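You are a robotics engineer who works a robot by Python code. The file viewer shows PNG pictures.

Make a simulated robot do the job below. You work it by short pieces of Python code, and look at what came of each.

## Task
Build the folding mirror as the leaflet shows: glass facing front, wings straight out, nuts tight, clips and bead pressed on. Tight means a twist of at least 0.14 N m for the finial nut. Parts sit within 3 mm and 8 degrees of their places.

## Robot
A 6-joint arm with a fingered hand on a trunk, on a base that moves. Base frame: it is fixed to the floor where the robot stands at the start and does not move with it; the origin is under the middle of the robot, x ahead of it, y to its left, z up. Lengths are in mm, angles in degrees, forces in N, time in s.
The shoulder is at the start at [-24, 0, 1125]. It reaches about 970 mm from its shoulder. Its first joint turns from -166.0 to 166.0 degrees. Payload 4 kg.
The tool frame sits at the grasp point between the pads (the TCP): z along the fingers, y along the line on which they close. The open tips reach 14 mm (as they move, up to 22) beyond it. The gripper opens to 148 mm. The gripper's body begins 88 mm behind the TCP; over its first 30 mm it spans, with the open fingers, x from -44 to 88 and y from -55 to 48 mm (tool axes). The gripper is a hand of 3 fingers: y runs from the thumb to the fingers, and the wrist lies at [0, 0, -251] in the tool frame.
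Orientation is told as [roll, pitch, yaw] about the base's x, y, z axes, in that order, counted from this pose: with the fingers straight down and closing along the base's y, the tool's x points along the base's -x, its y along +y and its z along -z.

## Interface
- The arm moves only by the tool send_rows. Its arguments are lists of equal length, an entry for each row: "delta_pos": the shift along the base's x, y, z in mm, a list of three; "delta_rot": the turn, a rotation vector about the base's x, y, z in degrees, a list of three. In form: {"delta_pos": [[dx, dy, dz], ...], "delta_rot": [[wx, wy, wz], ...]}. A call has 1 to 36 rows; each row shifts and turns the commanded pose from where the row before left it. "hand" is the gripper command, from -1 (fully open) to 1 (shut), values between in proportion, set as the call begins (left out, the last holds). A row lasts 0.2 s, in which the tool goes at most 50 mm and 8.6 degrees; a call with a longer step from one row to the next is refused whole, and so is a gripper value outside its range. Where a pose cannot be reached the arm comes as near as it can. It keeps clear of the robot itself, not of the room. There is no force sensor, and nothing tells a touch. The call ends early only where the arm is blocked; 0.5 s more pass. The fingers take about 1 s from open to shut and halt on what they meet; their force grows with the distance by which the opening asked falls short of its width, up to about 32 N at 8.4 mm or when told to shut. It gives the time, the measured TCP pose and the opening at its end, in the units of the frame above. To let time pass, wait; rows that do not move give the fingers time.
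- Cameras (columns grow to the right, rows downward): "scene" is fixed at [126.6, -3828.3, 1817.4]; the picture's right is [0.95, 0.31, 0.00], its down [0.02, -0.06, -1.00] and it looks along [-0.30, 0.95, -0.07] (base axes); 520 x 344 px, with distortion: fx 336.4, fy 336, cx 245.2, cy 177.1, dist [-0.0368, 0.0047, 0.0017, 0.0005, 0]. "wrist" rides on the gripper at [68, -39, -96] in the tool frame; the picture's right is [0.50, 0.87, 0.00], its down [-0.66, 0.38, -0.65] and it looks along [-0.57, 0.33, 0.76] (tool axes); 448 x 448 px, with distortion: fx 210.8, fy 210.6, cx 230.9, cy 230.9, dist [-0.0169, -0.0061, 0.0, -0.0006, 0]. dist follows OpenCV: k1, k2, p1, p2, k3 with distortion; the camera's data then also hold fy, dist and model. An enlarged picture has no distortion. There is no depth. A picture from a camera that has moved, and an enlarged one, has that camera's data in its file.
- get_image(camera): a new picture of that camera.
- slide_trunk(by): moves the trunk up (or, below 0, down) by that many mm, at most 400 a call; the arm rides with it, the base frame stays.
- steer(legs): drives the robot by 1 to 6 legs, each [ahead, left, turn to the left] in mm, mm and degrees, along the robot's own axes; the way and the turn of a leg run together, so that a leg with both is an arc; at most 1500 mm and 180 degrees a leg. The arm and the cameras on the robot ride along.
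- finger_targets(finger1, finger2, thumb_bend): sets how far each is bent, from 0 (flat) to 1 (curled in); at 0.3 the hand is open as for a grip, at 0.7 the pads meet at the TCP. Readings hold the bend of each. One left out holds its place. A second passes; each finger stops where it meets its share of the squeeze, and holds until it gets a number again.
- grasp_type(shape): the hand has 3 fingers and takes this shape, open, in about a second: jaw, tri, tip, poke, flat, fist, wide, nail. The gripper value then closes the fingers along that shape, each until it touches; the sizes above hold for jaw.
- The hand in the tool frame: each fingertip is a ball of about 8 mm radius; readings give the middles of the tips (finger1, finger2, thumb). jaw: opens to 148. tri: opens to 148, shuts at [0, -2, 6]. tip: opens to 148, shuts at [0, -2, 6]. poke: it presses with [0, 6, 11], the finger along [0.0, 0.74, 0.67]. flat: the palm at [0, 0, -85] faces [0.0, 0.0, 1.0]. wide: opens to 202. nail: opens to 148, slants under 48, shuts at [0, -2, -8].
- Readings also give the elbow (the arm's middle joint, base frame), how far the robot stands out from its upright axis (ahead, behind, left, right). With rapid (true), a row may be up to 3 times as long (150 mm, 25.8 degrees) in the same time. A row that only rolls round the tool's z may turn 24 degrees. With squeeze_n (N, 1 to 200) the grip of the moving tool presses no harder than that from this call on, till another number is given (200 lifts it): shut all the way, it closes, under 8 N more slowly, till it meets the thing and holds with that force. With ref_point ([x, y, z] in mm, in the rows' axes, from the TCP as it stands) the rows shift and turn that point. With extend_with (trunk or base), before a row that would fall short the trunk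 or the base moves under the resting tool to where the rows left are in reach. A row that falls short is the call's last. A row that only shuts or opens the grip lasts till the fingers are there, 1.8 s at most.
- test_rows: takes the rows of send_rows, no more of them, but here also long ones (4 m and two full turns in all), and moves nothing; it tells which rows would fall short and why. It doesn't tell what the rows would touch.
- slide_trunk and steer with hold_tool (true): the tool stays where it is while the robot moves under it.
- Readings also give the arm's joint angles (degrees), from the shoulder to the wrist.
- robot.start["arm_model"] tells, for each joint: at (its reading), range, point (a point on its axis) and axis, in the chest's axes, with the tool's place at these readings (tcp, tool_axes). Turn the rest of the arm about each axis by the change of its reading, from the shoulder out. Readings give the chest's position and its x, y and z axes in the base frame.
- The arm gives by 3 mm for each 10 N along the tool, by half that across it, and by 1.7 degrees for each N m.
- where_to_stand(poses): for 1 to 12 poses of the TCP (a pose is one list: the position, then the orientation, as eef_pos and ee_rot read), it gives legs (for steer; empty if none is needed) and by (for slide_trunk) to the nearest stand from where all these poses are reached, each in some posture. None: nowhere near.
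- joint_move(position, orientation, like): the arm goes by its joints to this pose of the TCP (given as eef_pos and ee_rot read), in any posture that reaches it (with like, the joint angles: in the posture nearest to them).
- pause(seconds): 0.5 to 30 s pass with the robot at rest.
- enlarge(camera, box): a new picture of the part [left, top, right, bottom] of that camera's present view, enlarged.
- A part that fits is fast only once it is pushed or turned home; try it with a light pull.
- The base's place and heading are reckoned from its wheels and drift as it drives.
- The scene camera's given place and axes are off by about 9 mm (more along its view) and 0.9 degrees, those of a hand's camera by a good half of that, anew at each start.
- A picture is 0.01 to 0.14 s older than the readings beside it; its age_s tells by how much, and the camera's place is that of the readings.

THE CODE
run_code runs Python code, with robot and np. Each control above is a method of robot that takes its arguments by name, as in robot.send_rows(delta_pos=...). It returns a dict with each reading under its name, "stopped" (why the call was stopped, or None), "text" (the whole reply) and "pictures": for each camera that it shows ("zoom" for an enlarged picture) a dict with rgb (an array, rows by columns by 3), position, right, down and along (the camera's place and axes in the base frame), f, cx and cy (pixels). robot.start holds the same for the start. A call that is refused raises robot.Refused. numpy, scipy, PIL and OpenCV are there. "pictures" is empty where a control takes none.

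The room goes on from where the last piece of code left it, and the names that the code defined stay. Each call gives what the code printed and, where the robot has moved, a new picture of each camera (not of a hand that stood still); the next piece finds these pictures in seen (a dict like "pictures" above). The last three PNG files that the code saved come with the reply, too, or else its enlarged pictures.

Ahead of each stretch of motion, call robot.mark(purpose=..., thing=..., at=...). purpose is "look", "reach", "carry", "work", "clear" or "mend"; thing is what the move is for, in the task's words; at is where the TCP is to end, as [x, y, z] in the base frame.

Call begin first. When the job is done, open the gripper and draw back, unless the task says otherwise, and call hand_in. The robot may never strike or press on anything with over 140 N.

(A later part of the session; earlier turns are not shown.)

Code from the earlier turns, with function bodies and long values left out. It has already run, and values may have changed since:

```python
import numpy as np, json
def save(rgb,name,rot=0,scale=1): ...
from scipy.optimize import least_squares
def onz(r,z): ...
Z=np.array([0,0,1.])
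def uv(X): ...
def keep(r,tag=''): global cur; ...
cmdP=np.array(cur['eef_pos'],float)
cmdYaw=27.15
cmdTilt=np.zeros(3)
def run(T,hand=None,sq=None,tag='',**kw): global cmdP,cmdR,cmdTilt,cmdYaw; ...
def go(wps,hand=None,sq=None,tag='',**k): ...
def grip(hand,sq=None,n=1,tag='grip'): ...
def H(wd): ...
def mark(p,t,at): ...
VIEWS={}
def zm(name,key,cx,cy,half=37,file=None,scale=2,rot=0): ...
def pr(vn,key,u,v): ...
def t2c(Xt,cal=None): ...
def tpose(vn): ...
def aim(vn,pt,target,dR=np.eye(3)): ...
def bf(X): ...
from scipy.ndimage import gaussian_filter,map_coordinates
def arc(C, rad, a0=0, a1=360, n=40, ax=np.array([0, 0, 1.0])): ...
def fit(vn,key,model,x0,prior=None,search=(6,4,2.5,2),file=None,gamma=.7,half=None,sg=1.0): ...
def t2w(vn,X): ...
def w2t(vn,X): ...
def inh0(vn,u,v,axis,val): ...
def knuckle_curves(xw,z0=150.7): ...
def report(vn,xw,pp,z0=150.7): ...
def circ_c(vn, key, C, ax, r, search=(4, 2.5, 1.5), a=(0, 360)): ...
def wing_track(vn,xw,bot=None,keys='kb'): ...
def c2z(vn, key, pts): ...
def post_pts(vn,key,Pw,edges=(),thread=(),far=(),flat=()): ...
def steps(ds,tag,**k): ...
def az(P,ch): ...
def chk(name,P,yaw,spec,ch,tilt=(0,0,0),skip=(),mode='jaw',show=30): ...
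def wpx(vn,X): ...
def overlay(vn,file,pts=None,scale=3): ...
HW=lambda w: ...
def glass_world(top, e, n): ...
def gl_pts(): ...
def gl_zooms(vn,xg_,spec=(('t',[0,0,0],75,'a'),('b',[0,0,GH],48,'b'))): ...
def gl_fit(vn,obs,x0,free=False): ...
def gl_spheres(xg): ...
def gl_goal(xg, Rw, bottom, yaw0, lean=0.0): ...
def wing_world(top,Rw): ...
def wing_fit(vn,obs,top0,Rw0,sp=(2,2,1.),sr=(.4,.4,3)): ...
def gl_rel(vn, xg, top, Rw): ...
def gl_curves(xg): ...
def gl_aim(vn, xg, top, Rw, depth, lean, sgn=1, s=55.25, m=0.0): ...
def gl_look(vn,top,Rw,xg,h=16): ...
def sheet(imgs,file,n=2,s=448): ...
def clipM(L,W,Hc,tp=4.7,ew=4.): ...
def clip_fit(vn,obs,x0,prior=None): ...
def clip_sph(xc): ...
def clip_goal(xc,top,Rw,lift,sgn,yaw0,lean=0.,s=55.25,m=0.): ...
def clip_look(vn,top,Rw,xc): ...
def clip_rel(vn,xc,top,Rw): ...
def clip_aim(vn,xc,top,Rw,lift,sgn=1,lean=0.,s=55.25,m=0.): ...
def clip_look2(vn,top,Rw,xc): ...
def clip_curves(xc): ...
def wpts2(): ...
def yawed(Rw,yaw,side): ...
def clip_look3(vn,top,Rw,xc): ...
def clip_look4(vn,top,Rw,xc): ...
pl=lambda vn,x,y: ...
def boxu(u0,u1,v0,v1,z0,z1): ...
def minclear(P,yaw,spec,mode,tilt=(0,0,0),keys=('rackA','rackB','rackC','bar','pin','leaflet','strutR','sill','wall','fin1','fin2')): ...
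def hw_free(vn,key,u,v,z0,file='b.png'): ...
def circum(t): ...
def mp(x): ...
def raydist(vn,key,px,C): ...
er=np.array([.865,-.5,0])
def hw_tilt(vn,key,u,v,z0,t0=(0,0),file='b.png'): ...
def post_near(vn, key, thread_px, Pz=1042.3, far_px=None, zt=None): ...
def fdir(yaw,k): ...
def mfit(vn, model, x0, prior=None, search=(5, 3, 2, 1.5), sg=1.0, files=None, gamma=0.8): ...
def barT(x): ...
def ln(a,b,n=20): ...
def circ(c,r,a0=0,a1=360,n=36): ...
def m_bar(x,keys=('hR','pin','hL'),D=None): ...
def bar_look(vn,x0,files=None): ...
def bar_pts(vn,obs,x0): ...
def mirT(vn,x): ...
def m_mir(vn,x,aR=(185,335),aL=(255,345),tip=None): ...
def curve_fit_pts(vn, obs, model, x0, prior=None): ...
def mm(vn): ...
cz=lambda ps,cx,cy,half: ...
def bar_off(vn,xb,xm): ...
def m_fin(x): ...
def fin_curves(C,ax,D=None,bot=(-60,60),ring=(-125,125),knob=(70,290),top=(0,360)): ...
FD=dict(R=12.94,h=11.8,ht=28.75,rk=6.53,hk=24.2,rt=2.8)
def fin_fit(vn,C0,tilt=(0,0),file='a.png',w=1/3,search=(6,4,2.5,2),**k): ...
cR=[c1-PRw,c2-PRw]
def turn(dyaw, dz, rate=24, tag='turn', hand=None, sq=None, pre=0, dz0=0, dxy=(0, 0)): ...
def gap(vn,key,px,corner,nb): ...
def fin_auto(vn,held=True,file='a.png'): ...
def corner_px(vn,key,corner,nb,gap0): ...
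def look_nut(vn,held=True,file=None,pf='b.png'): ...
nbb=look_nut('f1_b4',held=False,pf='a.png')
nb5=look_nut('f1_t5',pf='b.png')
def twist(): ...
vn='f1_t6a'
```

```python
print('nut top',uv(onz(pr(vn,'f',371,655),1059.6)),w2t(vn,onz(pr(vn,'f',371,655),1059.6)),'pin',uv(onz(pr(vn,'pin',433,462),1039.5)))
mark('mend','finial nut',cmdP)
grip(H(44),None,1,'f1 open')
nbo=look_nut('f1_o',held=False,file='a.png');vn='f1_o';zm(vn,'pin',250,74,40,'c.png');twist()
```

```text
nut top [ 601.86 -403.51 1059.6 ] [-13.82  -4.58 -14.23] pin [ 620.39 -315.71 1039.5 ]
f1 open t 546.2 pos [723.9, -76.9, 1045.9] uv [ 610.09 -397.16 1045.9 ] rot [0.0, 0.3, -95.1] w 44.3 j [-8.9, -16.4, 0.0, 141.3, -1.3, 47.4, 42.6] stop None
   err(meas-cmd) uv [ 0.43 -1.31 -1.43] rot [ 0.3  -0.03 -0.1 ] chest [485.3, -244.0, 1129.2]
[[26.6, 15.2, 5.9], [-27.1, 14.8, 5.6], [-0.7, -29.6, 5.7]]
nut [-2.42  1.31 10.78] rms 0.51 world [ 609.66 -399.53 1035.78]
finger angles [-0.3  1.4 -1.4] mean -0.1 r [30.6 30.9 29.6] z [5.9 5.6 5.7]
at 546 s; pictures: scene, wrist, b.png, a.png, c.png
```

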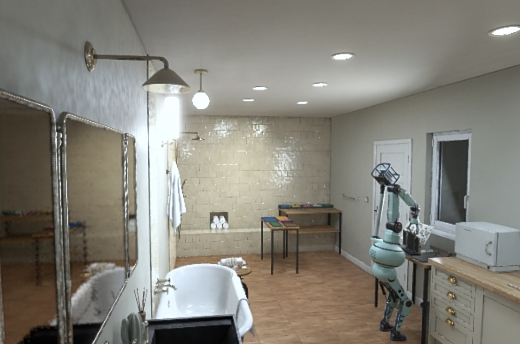

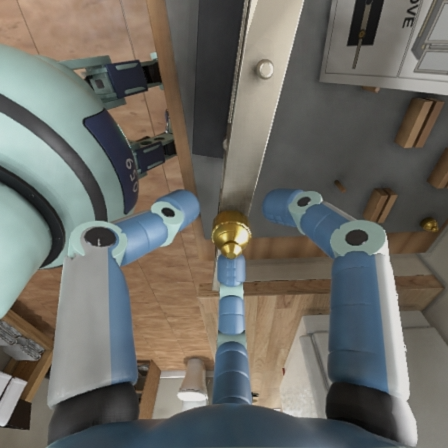

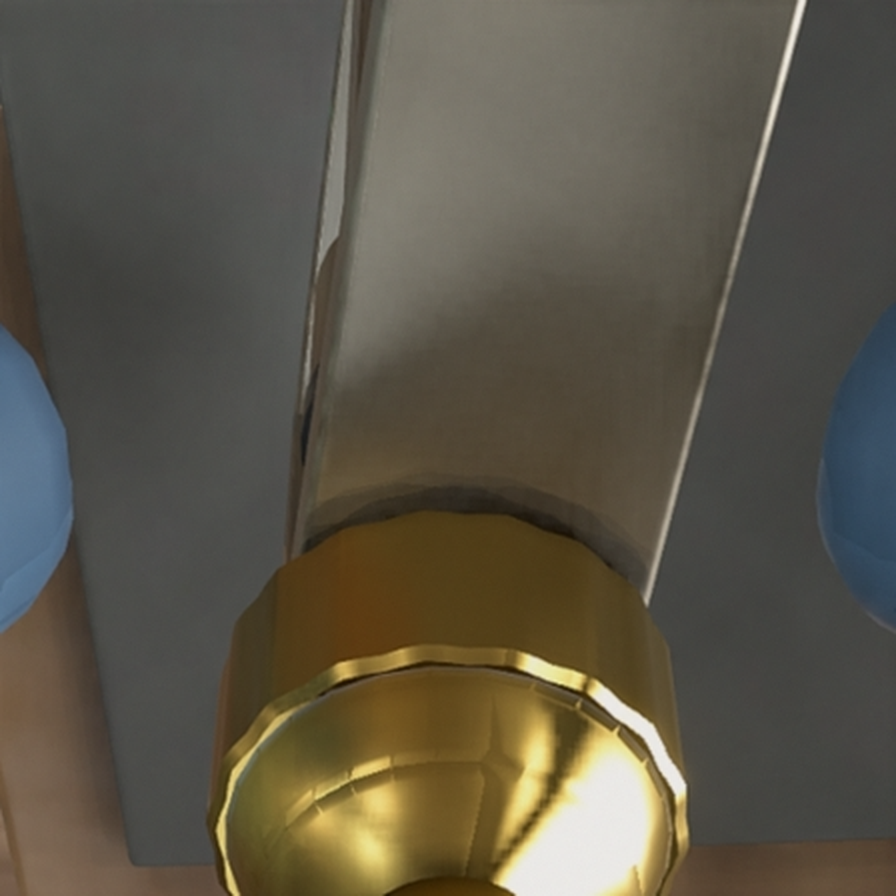

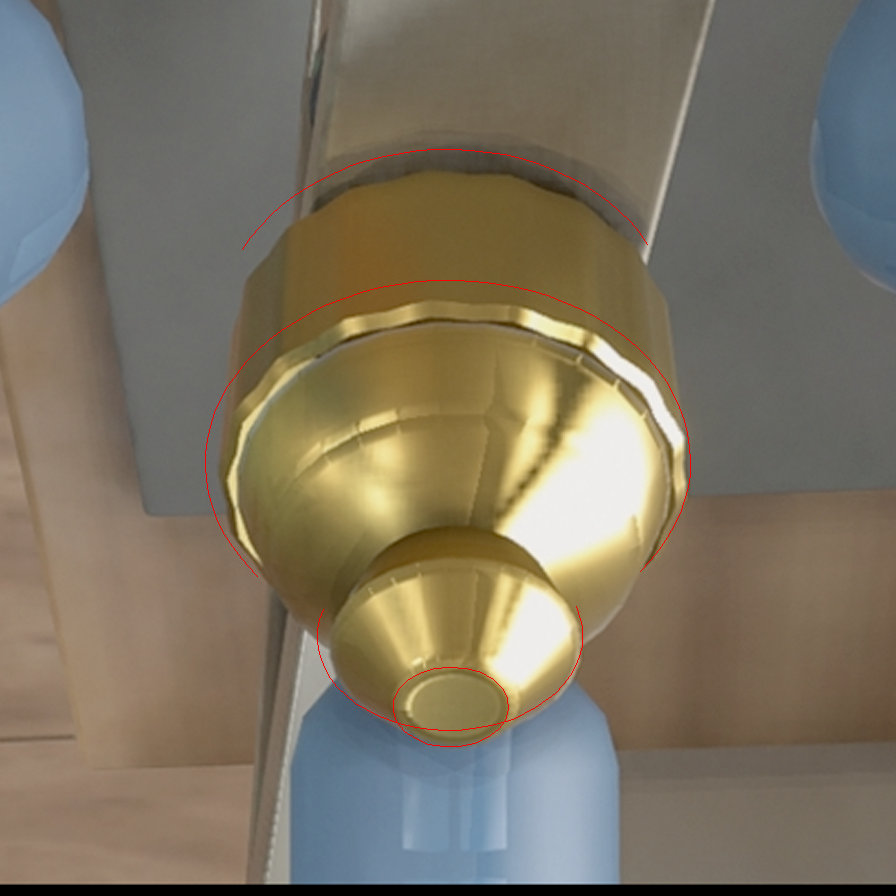

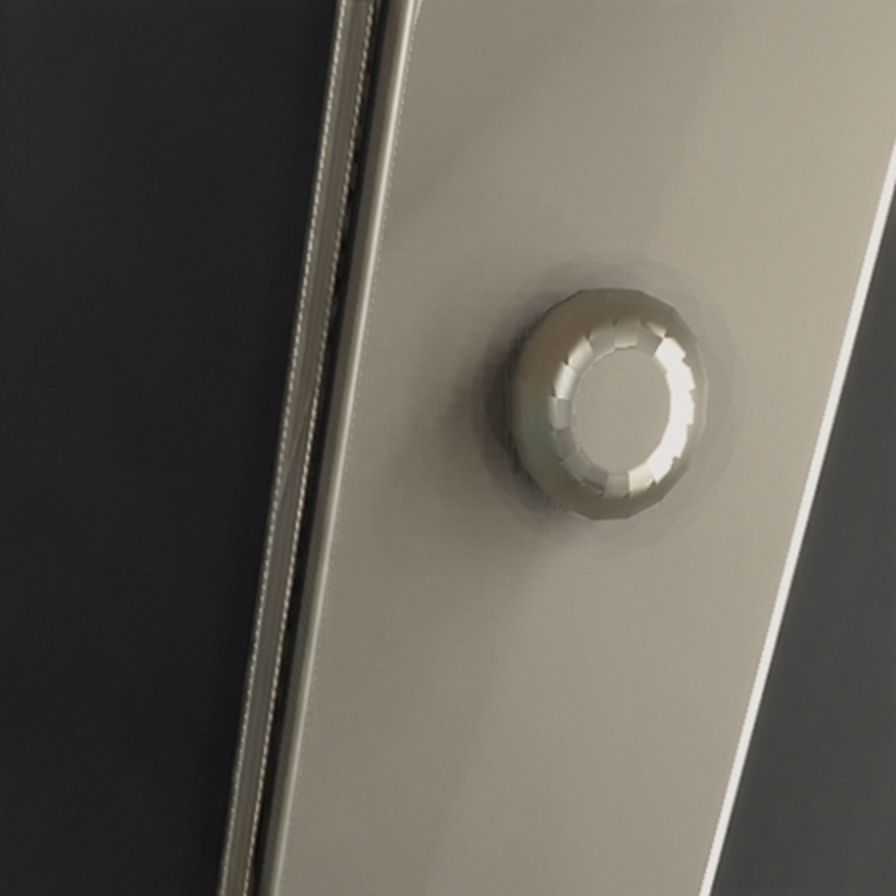

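```python
def fin_from_top(vn,px,zt,held=False,file='a.png'):
    ax=tpose(vn)[0].T@(-Z);C0=w2t(vn,onz(pr(vn,'f',*px),zt))+ax*FD['ht'];k=dict(bot=(-35,35),ring=(-40,40)) if held else {}
    x,rms=fit(vn,'f',lambda C:fin_curves(C,ax,**k),C0,file=file,search=(4,2.5,2,1.5));print('nut',x,'rms',round(rms,2),'world',uv(t2w(vn,x)));return x
save(VIEWS[vn]['zs']['f']['rgb'],'b.png',scale=2)
ax=tpose(vn)[0].T@(-Z)
C0=w2t(vn,onz(pr(vn,'p',452,512),1030.7))-er*12.9
x,rms=fit(vn,'f',lambda C:fin_curves(C,ax),C0,file='a.png',search=(5,2.5,2,1.5));print(x,rms,uv(t2w(vn,x)))
Npin=onz(pr(vn,'pin',622,409),1039.7);print('pin',uv(Npin));d=Npin-t2w(vn,x);print(np.linalg.norm(d[:2]),np.degrees(np.arctan2(d[1],d[0]))-90)
e1=onz(pr(vn,'pin',880,200),1030.4);e2=onz(pr(vn,'p',652,600),1030.4);d=e1-e2;print('edge',np.degrees(np.arctan2(d[1],d[0]))-90)
for n in ('f1_t6a',):
    e1=onz(pr(n,'pin',762,0),1030.4);e2=onz(pr(n,'f',608,145),1030.4);d=e1-e2;print('edge before release',np.degrees(np.arctan2(d[1],d[0]))-90)
```

```text
[-5.86  3.61 14.46] 0.5971176782570764 [ 609.78 -403.65 1032.07]
pin [ 627.59 -317.26 1039.7 ]
88.20591307839186 15.350622215821716
edge 16.011588238023307
edge before release 16.019782873196476
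at 546 s; pictures: b.png, a.png
```

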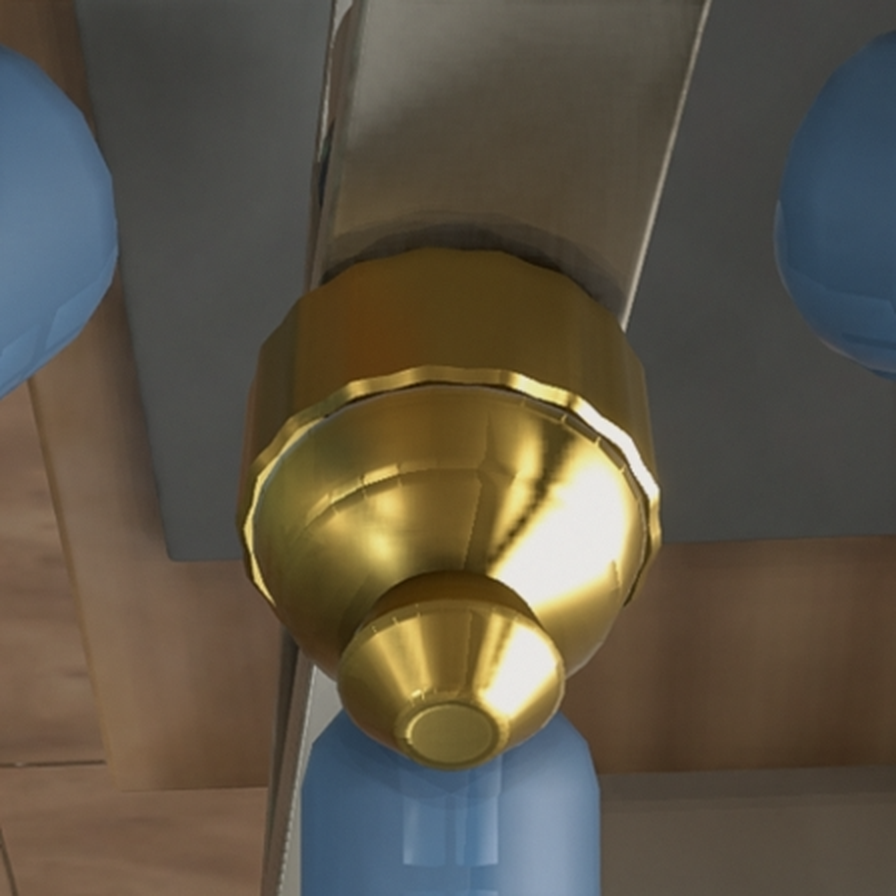

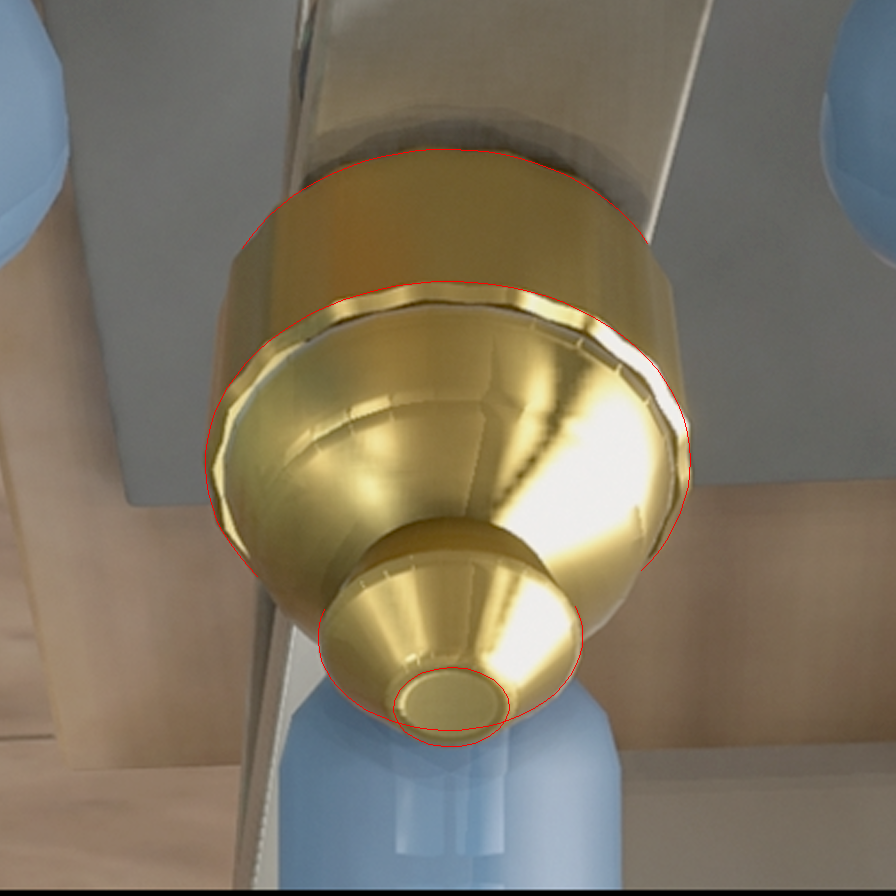

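```python
nb=x.copy()
Pg,_,_=aim(vn,np.array([.1,.5,14.4]),t2w(vn,nb));print(uv(Pg))
mark('mend','finial nut',Pg)
go([(Pg,None)],tag='f1 centre',vmax=4)
nbo=look_nut('f1_c',held=False,file='a.png');twist()
```

```text
[ 609.12 -402.55 1047.24]
f1 centre t 547.2 pos [724.5, -81.7, 1046.0] uv [ 608.44 -401.71 1046.  ] rot [0.0, 0.3, -95.0] w 44.5 j [-7.5, -16.7, 0.0, 141.5, -1.0, 47.4, 41.1] stop None
   err(meas-cmd) uv [-0.68  0.84 -1.24] rot [ 0.3  -0.03 -0.  ] chest [485.3, -244.1, 1129.2]
[[26.6, 15.2, 5.9], [-25.7, 15.2, 6.3], [-0.7, -29.6, 5.7]]
nut [-0.63  1.34 14.24] rms 0.58 world [ 609.23 -403.02 1032.54]
finger angles [-0.3 -0.6 -1.4] mean -0.7 r [30.6 29.9 29.6] z [5.9 6.3 5.7]
at 547 s; pictures: scene, wrist, b.png, a.png
```

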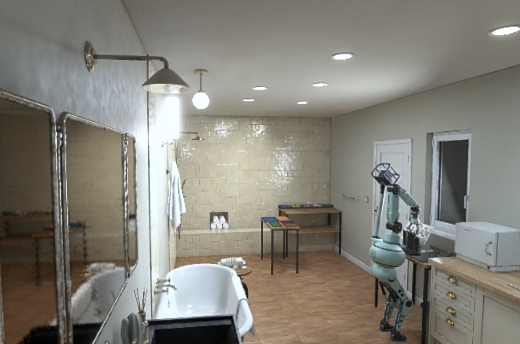

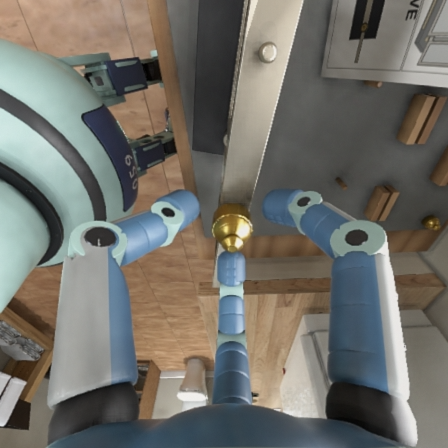

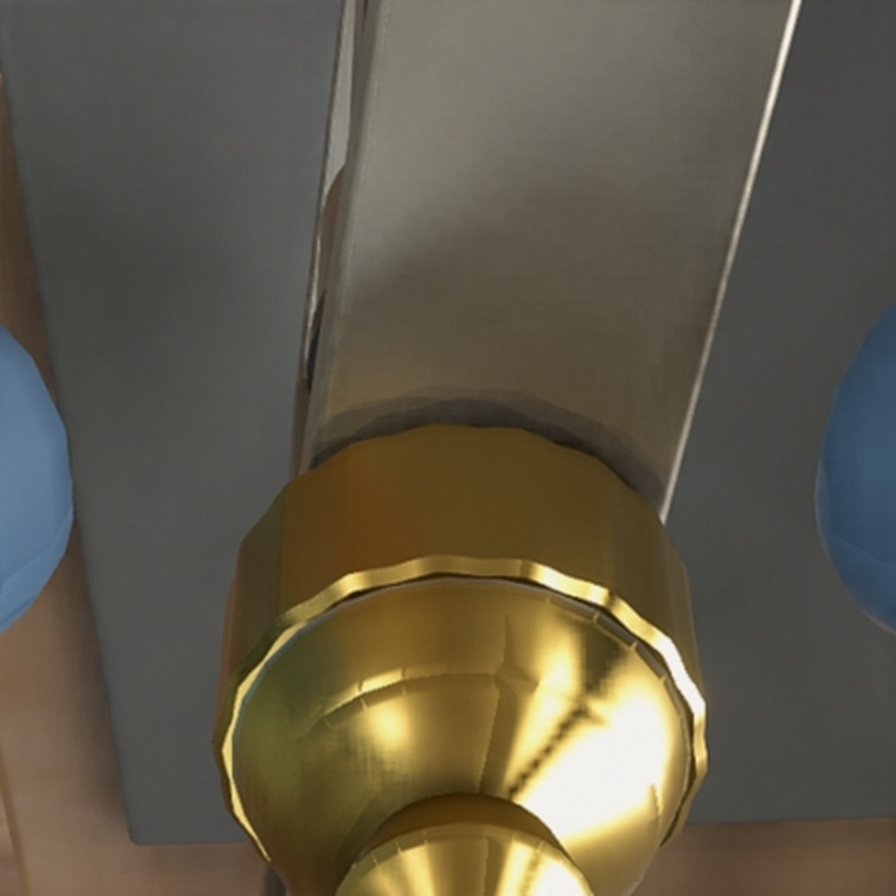

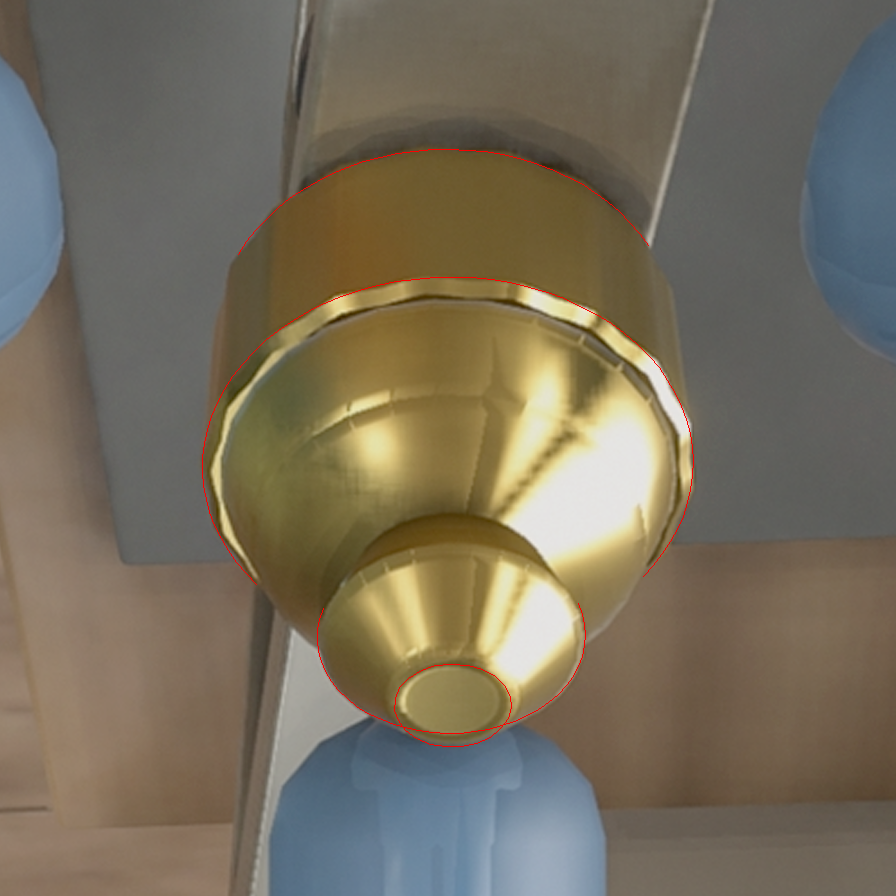

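```python
def rib_profile(vn,C,a0,a1,which='bot'):
    z=VIEWS[vn]['zs']['f'];im=np.sqrt(z['rgb'].astype(float)/255)*255;im=np.stack([gaussian_filter(im[...,c],.7) for c in range(3)],-1)
    ax=tpose(vn)[0].T@(-Z);cc=C-(.2 if which=='bot' else FD['h'])*ax;n=int(a1-a0)+1;rs=np.arange(12.2,13.7,.02)
    Q=np.array([t2c(arc(cc,r,a0,a1,n,ax))*z['f']+[z['cx'],z['cy']] for r in rs])
    prof=np.stack([map_coordinates(im[...,c],[Q[...,1],Q[...,0]],order=3,mode='nearest') for c in range(3)],-1)
    g=np.linalg.norm(prof[6:]-prof[:-6],axis=-1);return np.linspace(a0,a1,n),rs[3:-3][g.argmax(0)]
def rib_phase(vn,C,a0=-33,a1=33,N=18):
    out=[]
    for w in ('bot','ring'):
        a,r=rib_profile(vn,C,a0,a1,w);t=np.radians(a);A=np.c_[np.ones_like(t),t,t*t,np.cos(N*t),np.sin(N*t)]
        s=least_squares(lambda p:(A@p-r)/.05,np.linalg.lstsq(A,r,rcond=None)[0],loss='cauchy').x;out.append((round(np.degrees(np.arctan2(s[4],s[3]))/N,1),round(np.hypot(s[3],s[4]),3)))
    return out
for N in (14,16,17,18,19,20): print(N,rib_phase('f1_c',nbo,-60,60,N))
dw=tpose('f1_c')[0]@np.array([-.7,.9,0])
mark('work','finial nut',cmdP+dw)
steps([dw]*4,'f1 grip7',hand=H(14),sq=13);twist()
n7=look_nut('f1_g7',file='a.png');print(rib_phase('f1_g7',n7))
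```

```text
14 [(np.float64(9.3), np.float64(0.016)), (np.float64(-7.8), np.float64(0.099))]
16 [(np.float64(-5.2), np.float64(0.042)), (np.float64(-6.4), np.float64(0.079))]
17 [(np.float64(-4.7), np.float64(0.094)), (np.float64(-5.1), np.float64(0.104))]
18 [(np.float64(-4.4), np.float64(0.119)), (np.float64(-4.5), np.float64(0.122))]
19 [(np.float64(-4.0), np.float64(0.108)), (np.float64(-3.4), np.float64(0.112))]
20 [(np.float64(-3.5), np.float64(0.07)), (np.float64(-1.9), np.float64(0.114))]
f1 grip7 t 549.1 pos [726.2, -82.7, 1045.2] uv [ 609.5  -403.37 1045.2 ] rot [0.0, 0.3, -95.1] w 24.1 j [-7.1, -16.6, 0.0, 141.5, -1.0, 47.4, 40.6] stop None
   err(meas-cmd) uv [-0.01  0.25 -2.04] rot [ 0.3  -0.03 -0.1 ] chest [485.4, -243.7, 1129.2]
finger angles [-0.6 -2.8  2.6] mean -0.3 r [18.4 17.7 17.5] z [4.8 5.2 5.5]
[[16.0, 9.0, 4.8], [-14.9, 9.6, 5.2], [0.8, -17.5, 5.5]]
nut [ 0.18  0.11 14.05] rms 0.62 world [ 609.33 -403.23 1031.67]
[(np.float64(-5.3), np.float64(0.112)), (np.float64(-5.0), np.float64(0.124))]
at 549 s; pictures: scene, wrist, b.png, a.png
```

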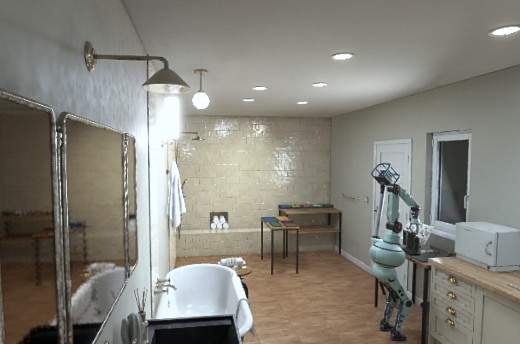

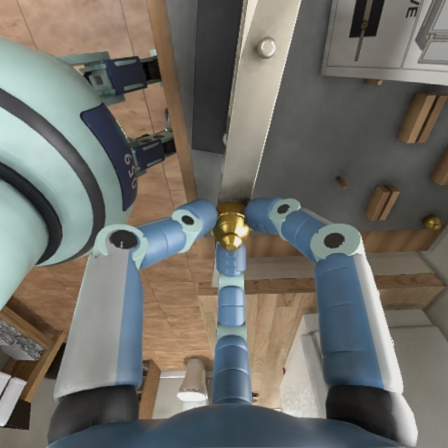

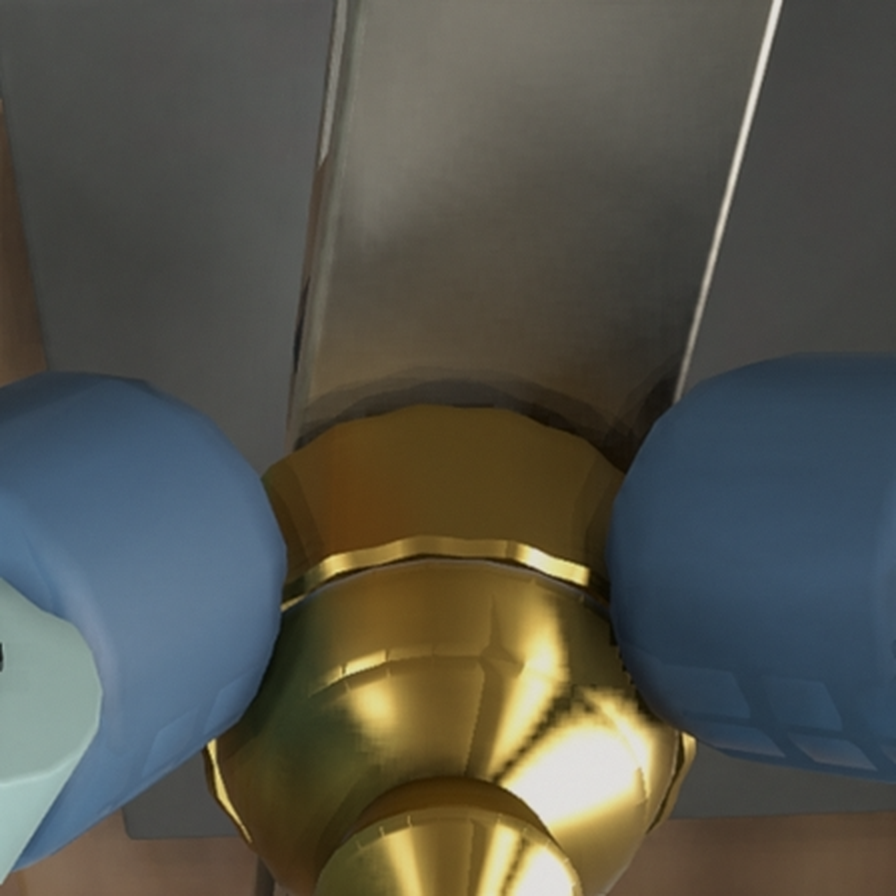

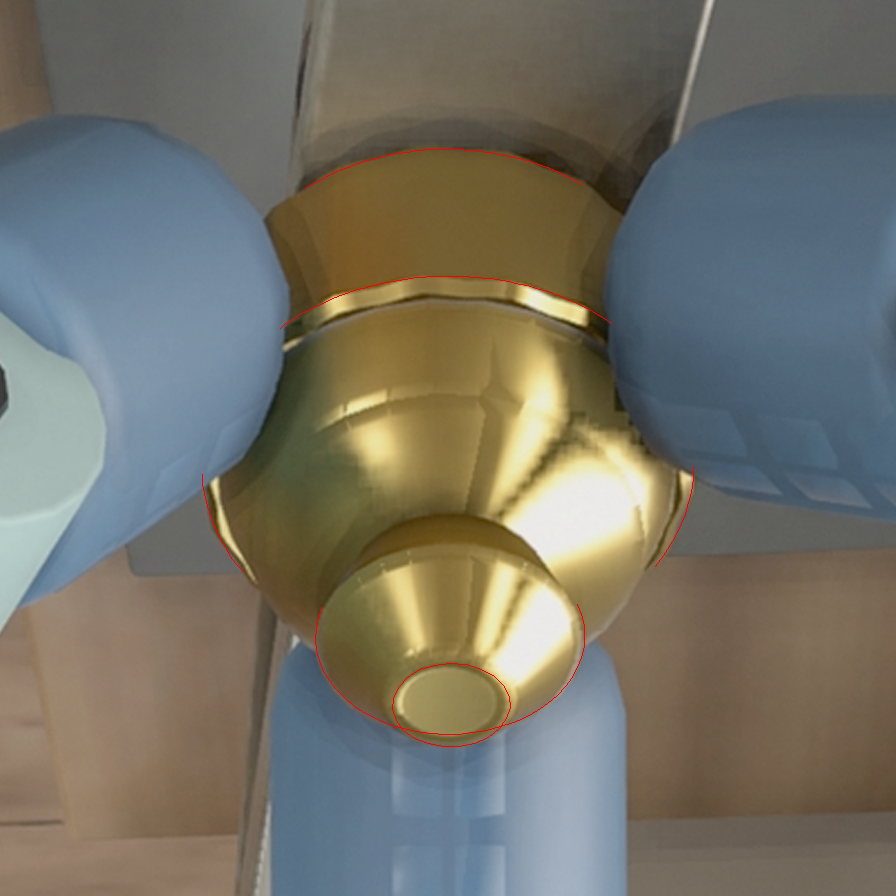

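```python
def twist_step(d,name,file=None,pf='b.png'):
    S0=np.r_[cmdP,cmdYaw,cmdTilt];n=max(2,int(np.ceil(abs(d)/8)))
    run(np.array([S0+np.r_[0,0,0,d*i/n,0,0,0] for i in range(n+1)]),tag=name);twist()
    nb=look_nut(name,file=file,pf=pf);print('ribs',rib_phase(name,nb));return nb
nb=twist_step(-8,'f1_s1',file='a.png')
```

```text
f1_s1 t 549.9 pos [726.3, -83.1, 1045.1] uv [ 609.41 -403.78 1045.1 ] rot [-0.1, 0.3, -102.9] w 24.0 j [-7.0, -16.4, 0.0, 141.4, -1.0, 47.4, 48.4] stop None
   err(meas-cmd) uv [-0.1  -0.15 -2.14] rot [0.31 0.03 0.1 ] chest [485.1, -244.1, 1129.2]
finger angles [-7.5 -2.8  2.6] mean -2.5 r [18.5 15.7 17.5] z [5.  4.6 5.5]
[[17.1, 7.1, 5.0], [-13.2, 8.5, 4.6], [0.8, -17.5, 5.5]]
nut [ 0.44 -0.3  13.87] rms 0.59 world [ 608.67 -403.66 1031.52]
ribs [(np.float64(6.9), np.float64(0.123)), (np.float64(7.0), np.float64(0.124))]
at 550 s; pictures: scene, wrist, b.png, a.png
```

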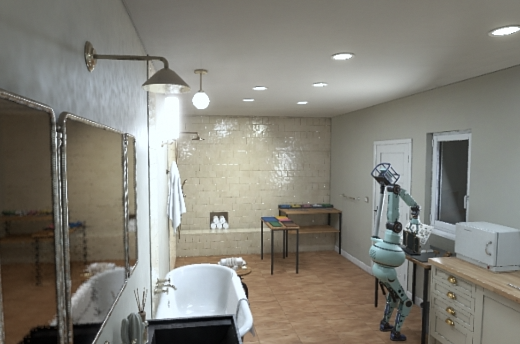

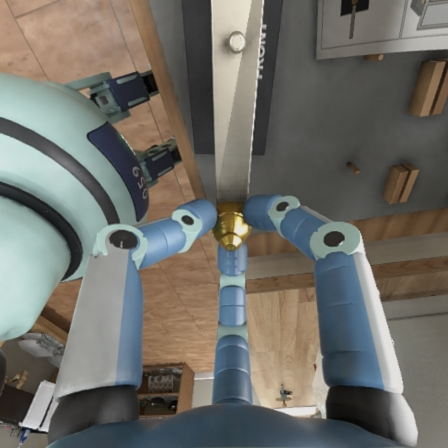

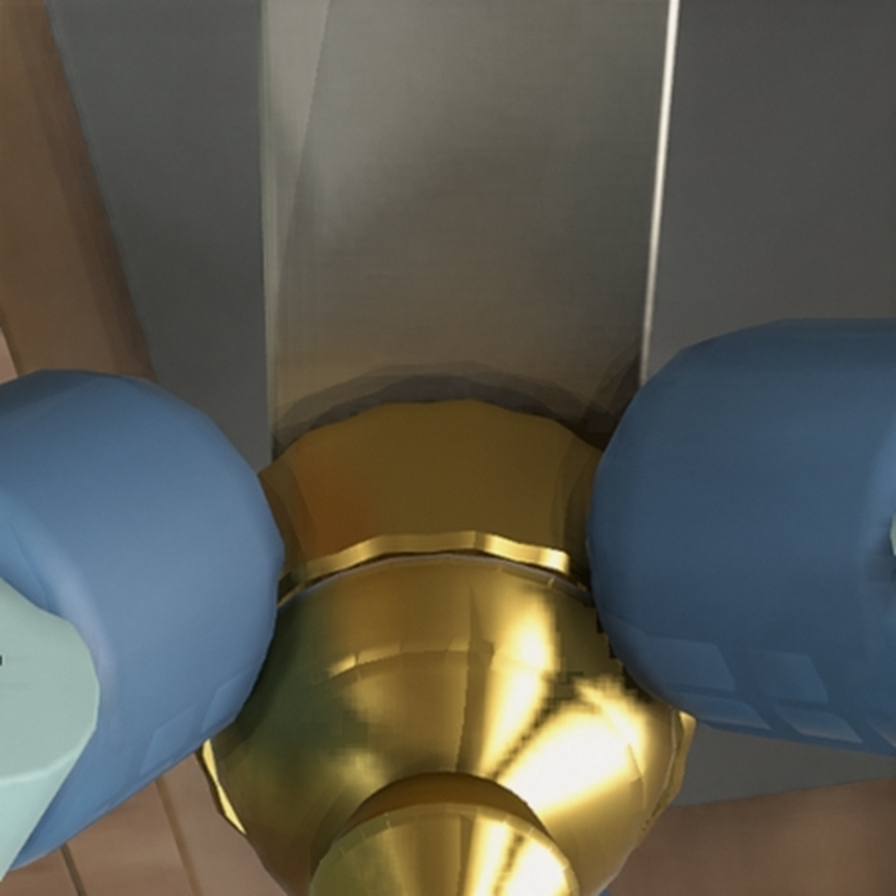

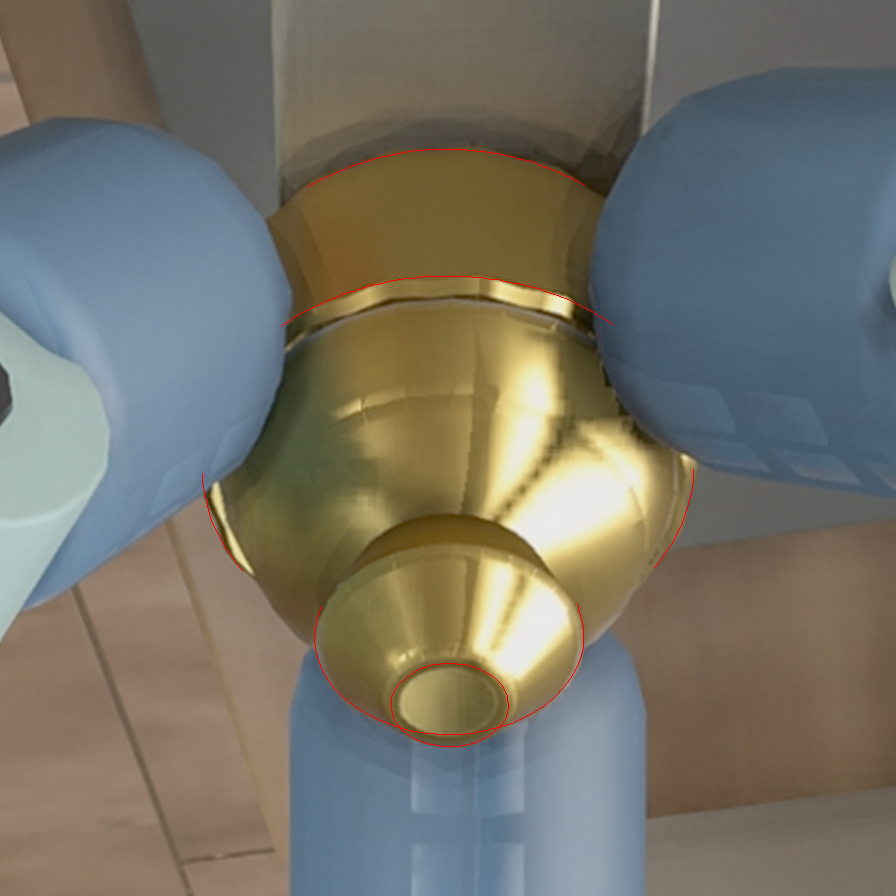

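```python
nb=twist_step(-9,'f1_s2',file=None,pf='a.png')
if np.hypot(*nb[:2])<2.2:
    nb=twist_step(-9,'f1_s3',file=None,pf='b.png')
```

```text
f1_s2 t 550.8 pos [726.2, -82.9, 1045.2] uv [ 609.41 -403.55 1045.2 ] rot [-0.3, 0.0, -111.8] w 23.6 j [-7.1, -16.3, 0.0, 141.2, -1.0, 47.7, 57.3] stop None
   err(meas-cmd) uv [-0.1   0.07 -2.04] rot [0.11 0.28 0.2 ] chest [485.0, -244.0, 1129.2]
finger angles [-7.5 -6.5  1.3] mean -4.2 r [18.5 16.3 18.3] z [5.  5.5 5.1]
[[17.1, 7.1, 5.0], [-13.1, 9.7, 5.5], [0.4, -18.3, 5.1]]
nut [ 0.16 -0.12 14.16] rms 0.62 world [ 608.83 -403.32 1031.45]
ribs [(np.float64(-2.6), np.float64(0.125)), (np.float64(-2.3), np.float64(0.135))]
f1_s3 t 551.6 pos [726.1, -82.3, 1045.8] uv [ 609.6  -402.97 1045.8 ] rot [-0.2, 0.0, -120.4] w 23.6 j [-6.9, -16.6, 0.0, 141.4, -1.0, 47.7, 66.0] stop None
   err(meas-cmd) uv [ 0.08  0.65 -1.44] rot [0.1  0.17 0.6 ] chest [484.9, -244.2, 1129.2]
finger angles [-0.4 -1.7 -1.8] mean -1.3 r [18.6 15.  18.8] z [4.7 4.4 6.3]
[[16.2, 9.2, 4.7], [-12.8, 7.9, 4.4], [-0.6, -18.8, 6.3]]
nut [ 1.29 -0.78 14.89] rms 0.57 world [ 609.61 -402.5  1031.84]
ribs [(np.float64(9.2), np.float64(0.123)), (np.float64(9.7), np.float64(0.129))]
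at 552 s; pictures: scene, wrist, a.png, b.png
```

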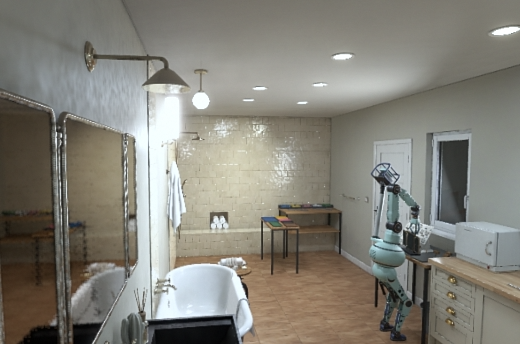

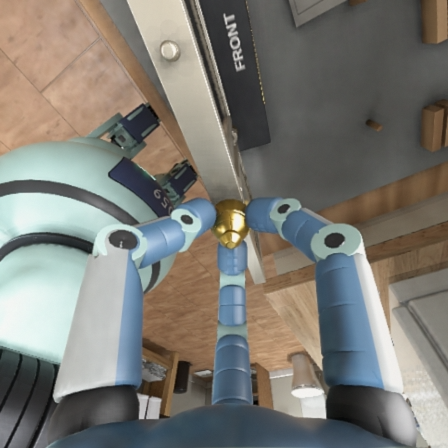

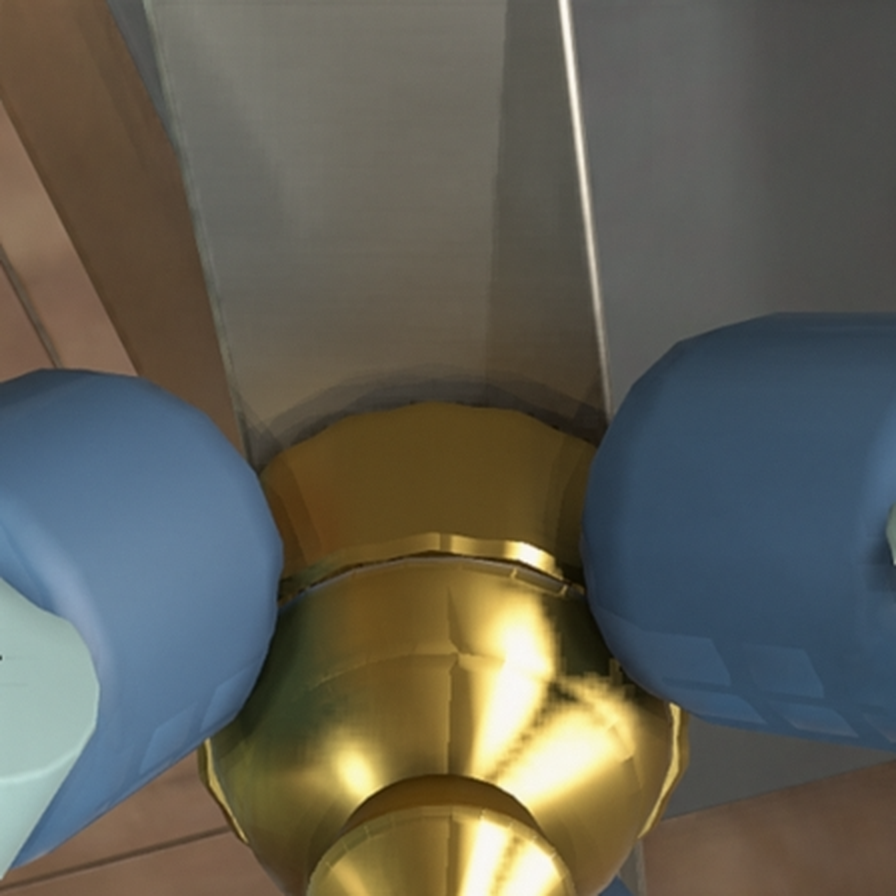

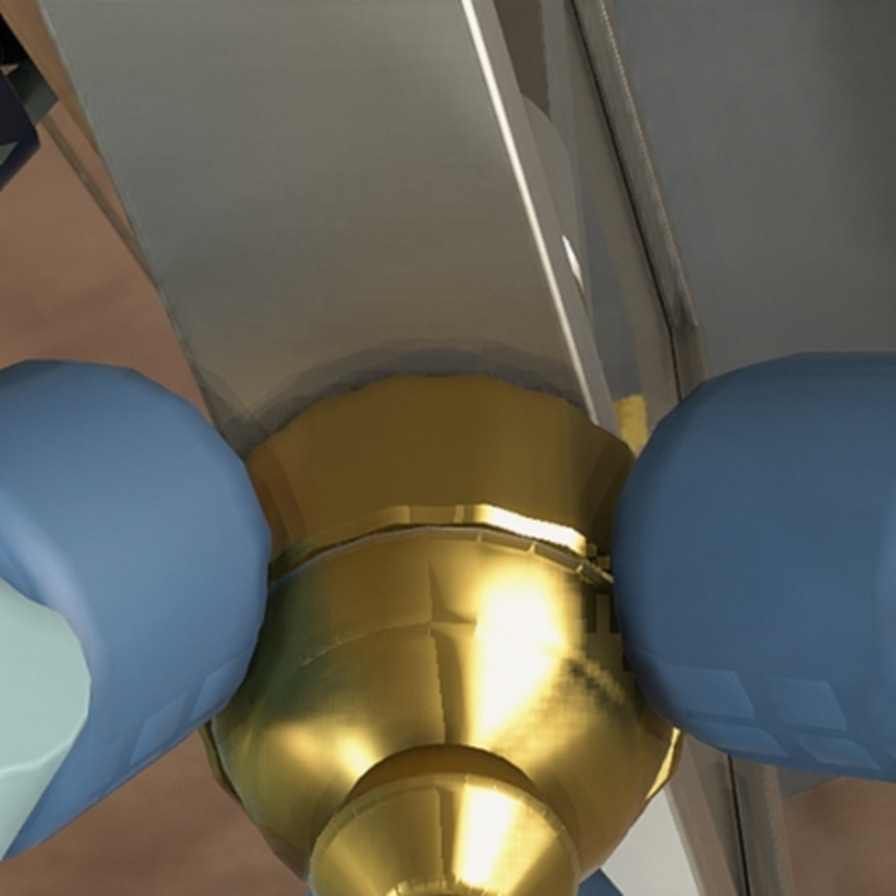

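```python
turn(33,-.3,rate=18,tag='f1 back7',hand=H(32),pre=1)
steps([[0,0,0]]*2,'f1 grip8',hand=H(8),sq=28);twist()
n8=look_nut('f1_g8',pf='a.png');print(rib_phase('f1_g8',n8))
nb=twist_step(-9,'f1_s4',file=None,pf='b.png')
```

```text
f1 back7 t 554.1 pos [726.5, -82.0, 1045.6] uv [ 610.09 -402.89 1045.6 ] rot [-0.1, 0.1, -88.0] w 31.4 j [-7.0, -16.6, 0.0, 141.4, -1.1, 47.7, 33.5] stop None
   err(meas-cmd) uv [ 0.58  0.74 -1.34] rot [0.1 0.1 0. ] chest [485.4, -244.0, 1129.2]
f1 grip8 t 555.4 pos [725.9, -83.8, 1044.4] uv [ 608.74 -404.22 1044.4 ] rot [-0.1, 0.1, -88.0] w 23.7 j [-7.0, -16.4, 0.0, 141.5, -1.0, 47.4, 33.5] stop None
   err(meas-cmd) uv [-0.77 -0.59 -2.54] rot [0.1 0.1 0. ] chest [485.3, -243.8, 1129.2]
finger angles [-1.5 -1.3 -0.6] mean -1.2 r [18.9 16.2 17.9] z [4.9 4.6 4.4]
[[16.6, 9.0, 4.9], [-13.8, 8.4, 4.6], [-0.2, -17.9, 4.4]]
nut [ 1.02  0.3  13.33] rms 0.61 world [ 609.31 -403.53 1031.66]
[(np.float64(2.3), np.float64(0.122)), (np.float64(2.3), np.float64(0.129))]
f1_s4 t 556.3 pos [726.4, -83.3, 1044.6] uv [ 609.41 -404.   1044.6 ] rot [-0.2, 0.1, -96.7] w 23.9 j [-7.0, -16.2, 0.0, 141.3, -0.9, 47.5, 42.1] stop None
   err(meas-cmd) uv [-0.1  -0.38 -2.34] rot [0.12 0.19 0.3 ] chest [485.1, -244.0, 1129.2]
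finger angles [-7.2 -7.  -0.6] mean -4.9 r [17.8 16.8 17.9] z [5.  4.5 4.4]
[[16.4, 6.9, 5.0], [-13.4, 10.1, 4.5], [-0.2, -17.9, 4.4]]
nut [ 0.43 -0.3  13.53] rms 0.64 world [ 609.13 -403.51 1031.56]
ribs [(np.float64(-6.9), np.float64(0.119)), (np.float64(-7.0), np.float64(0.12))]
at 556 s; pictures: scene, wrist, a.png, b.png
```

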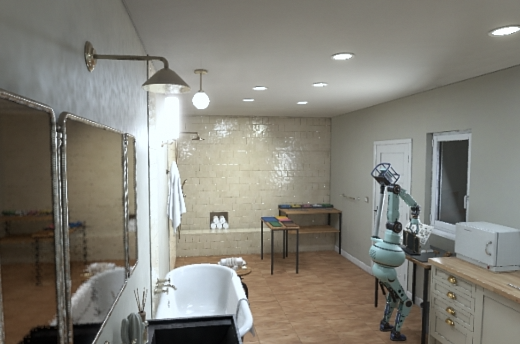

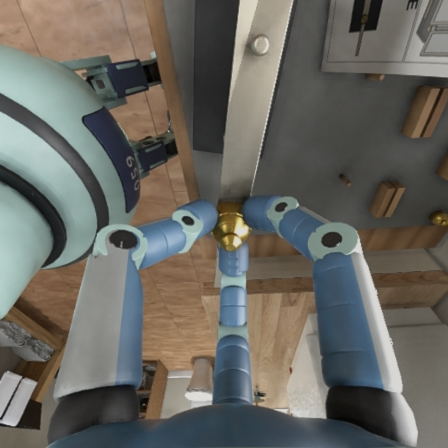

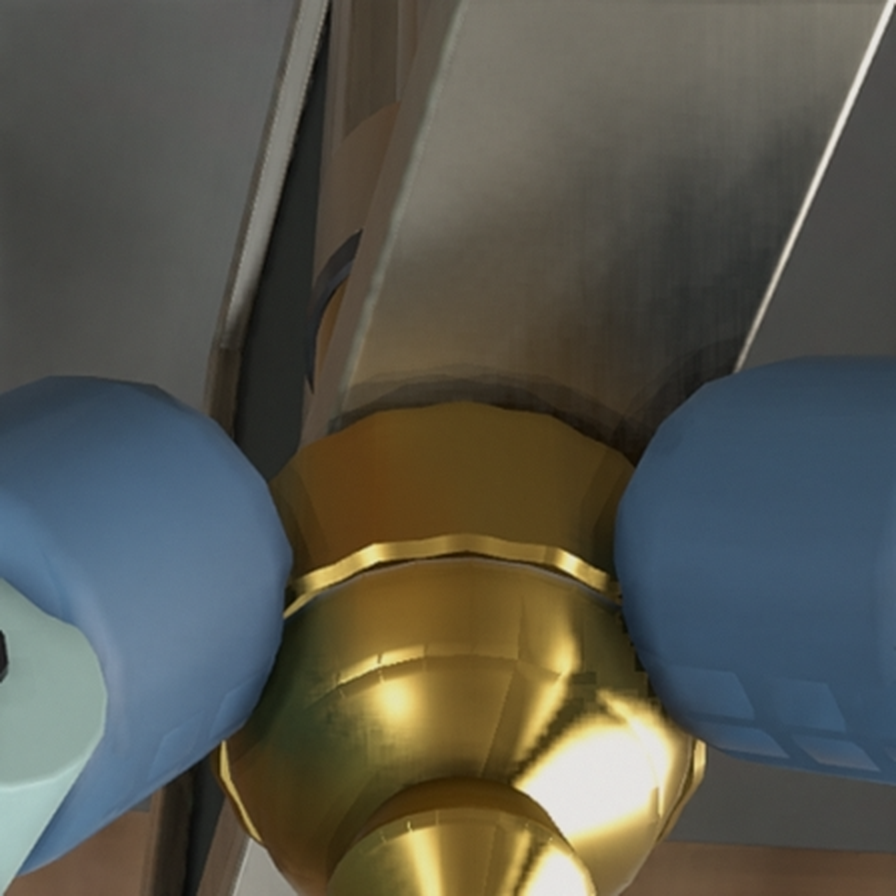

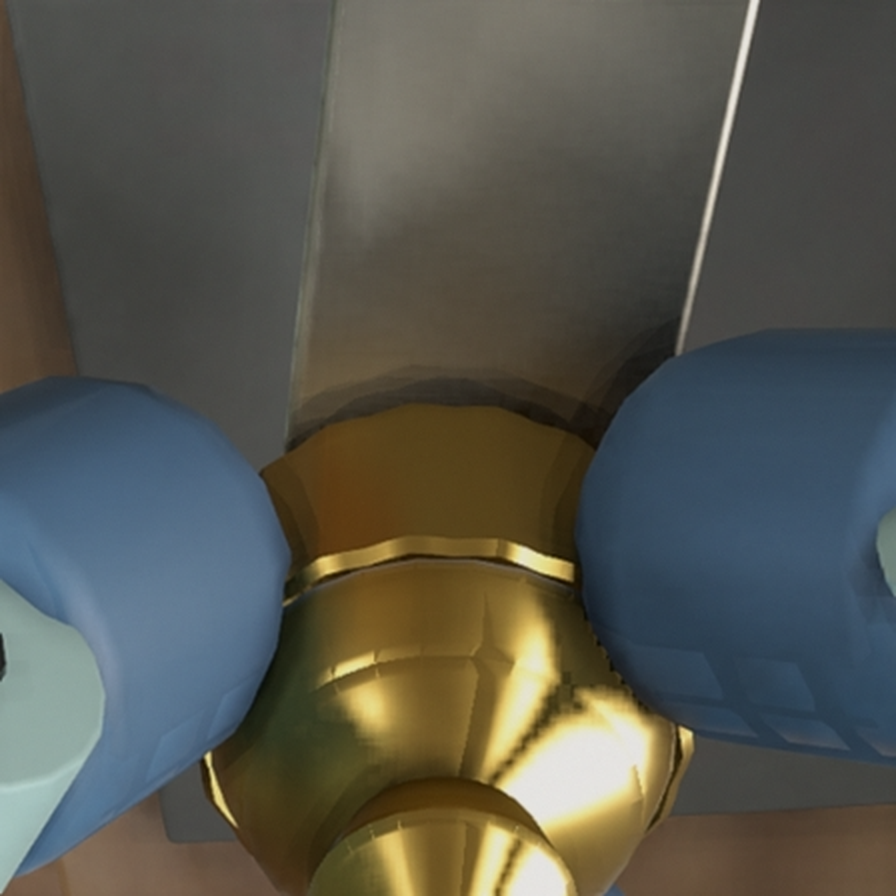

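```python
nb=twist_step(-8,'f1_s5',file=None,pf='a.png')
if np.hypot(*nb[:2])<2.2:
    nb=twist_step(-8,'f1_s6',file=None,pf='b.png')
```

```text
f1_s5 t 557.4 pos [725.7, -83.3, 1044.4] uv [ 608.79 -403.68 1044.4 ] rot [-0.2, 0.1, -104.7] w 23.6 j [-7.0, -16.3, 0.0, 141.4, -0.9, 47.4, 50.2] stop None
   err(meas-cmd) uv [-0.73 -0.06 -2.54] rot [0.15 0.17 0.3 ] chest [484.8, -244.1, 1129.2]
finger angles [-10.2  -1.9  -1. ] mean -4.3 r [18.  16.5 17.4] z [4.7 3.9 5. ]
[[16.9, 6.1, 4.7], [-14.0, 8.7, 3.9], [-0.3, -17.4, 5.0]]
nut [ 0.25  0.18 13.52] rms 0.61 world [ 609.05 -403.71 1031.86]
ribs [(np.float64(5.4), np.float64(0.113)), (np.float64(5.2), np.float64(0.129))]
f1_s6 t 558.2 pos [725.7, -82.3, 1045.5] uv [ 609.24 -402.79 1045.5 ] rot [0.0, 0.0, -112.4] w 23.6 j [-7.2, -16.5, 0.0, 141.5, -1.2, 47.4, 58.3] stop None
   err(meas-cmd) uv [-0.27  0.83 -1.44] rot [0.  0.  0.6] chest [484.9, -243.7, 1129.2]
finger angles [-13.3  -5.4  -1. ] mean -6.6 r [18.8 16.1 17.4] z [4.7 3.7 5. ]
[[18.0, 5.4, 4.7], [-13.1, 9.3, 3.7], [-0.3, -17.4, 5.0]]
nut [ 0.59  0.33 13.58] rms 0.54 world [ 609.24 -403.16 1031.61]
ribs [(np.float64(-2.0), np.float64(0.127)), (np.float64(-2.1), np.float64(0.116))]
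at 558 s; pictures: scene, wrist, a.png, b.png
```

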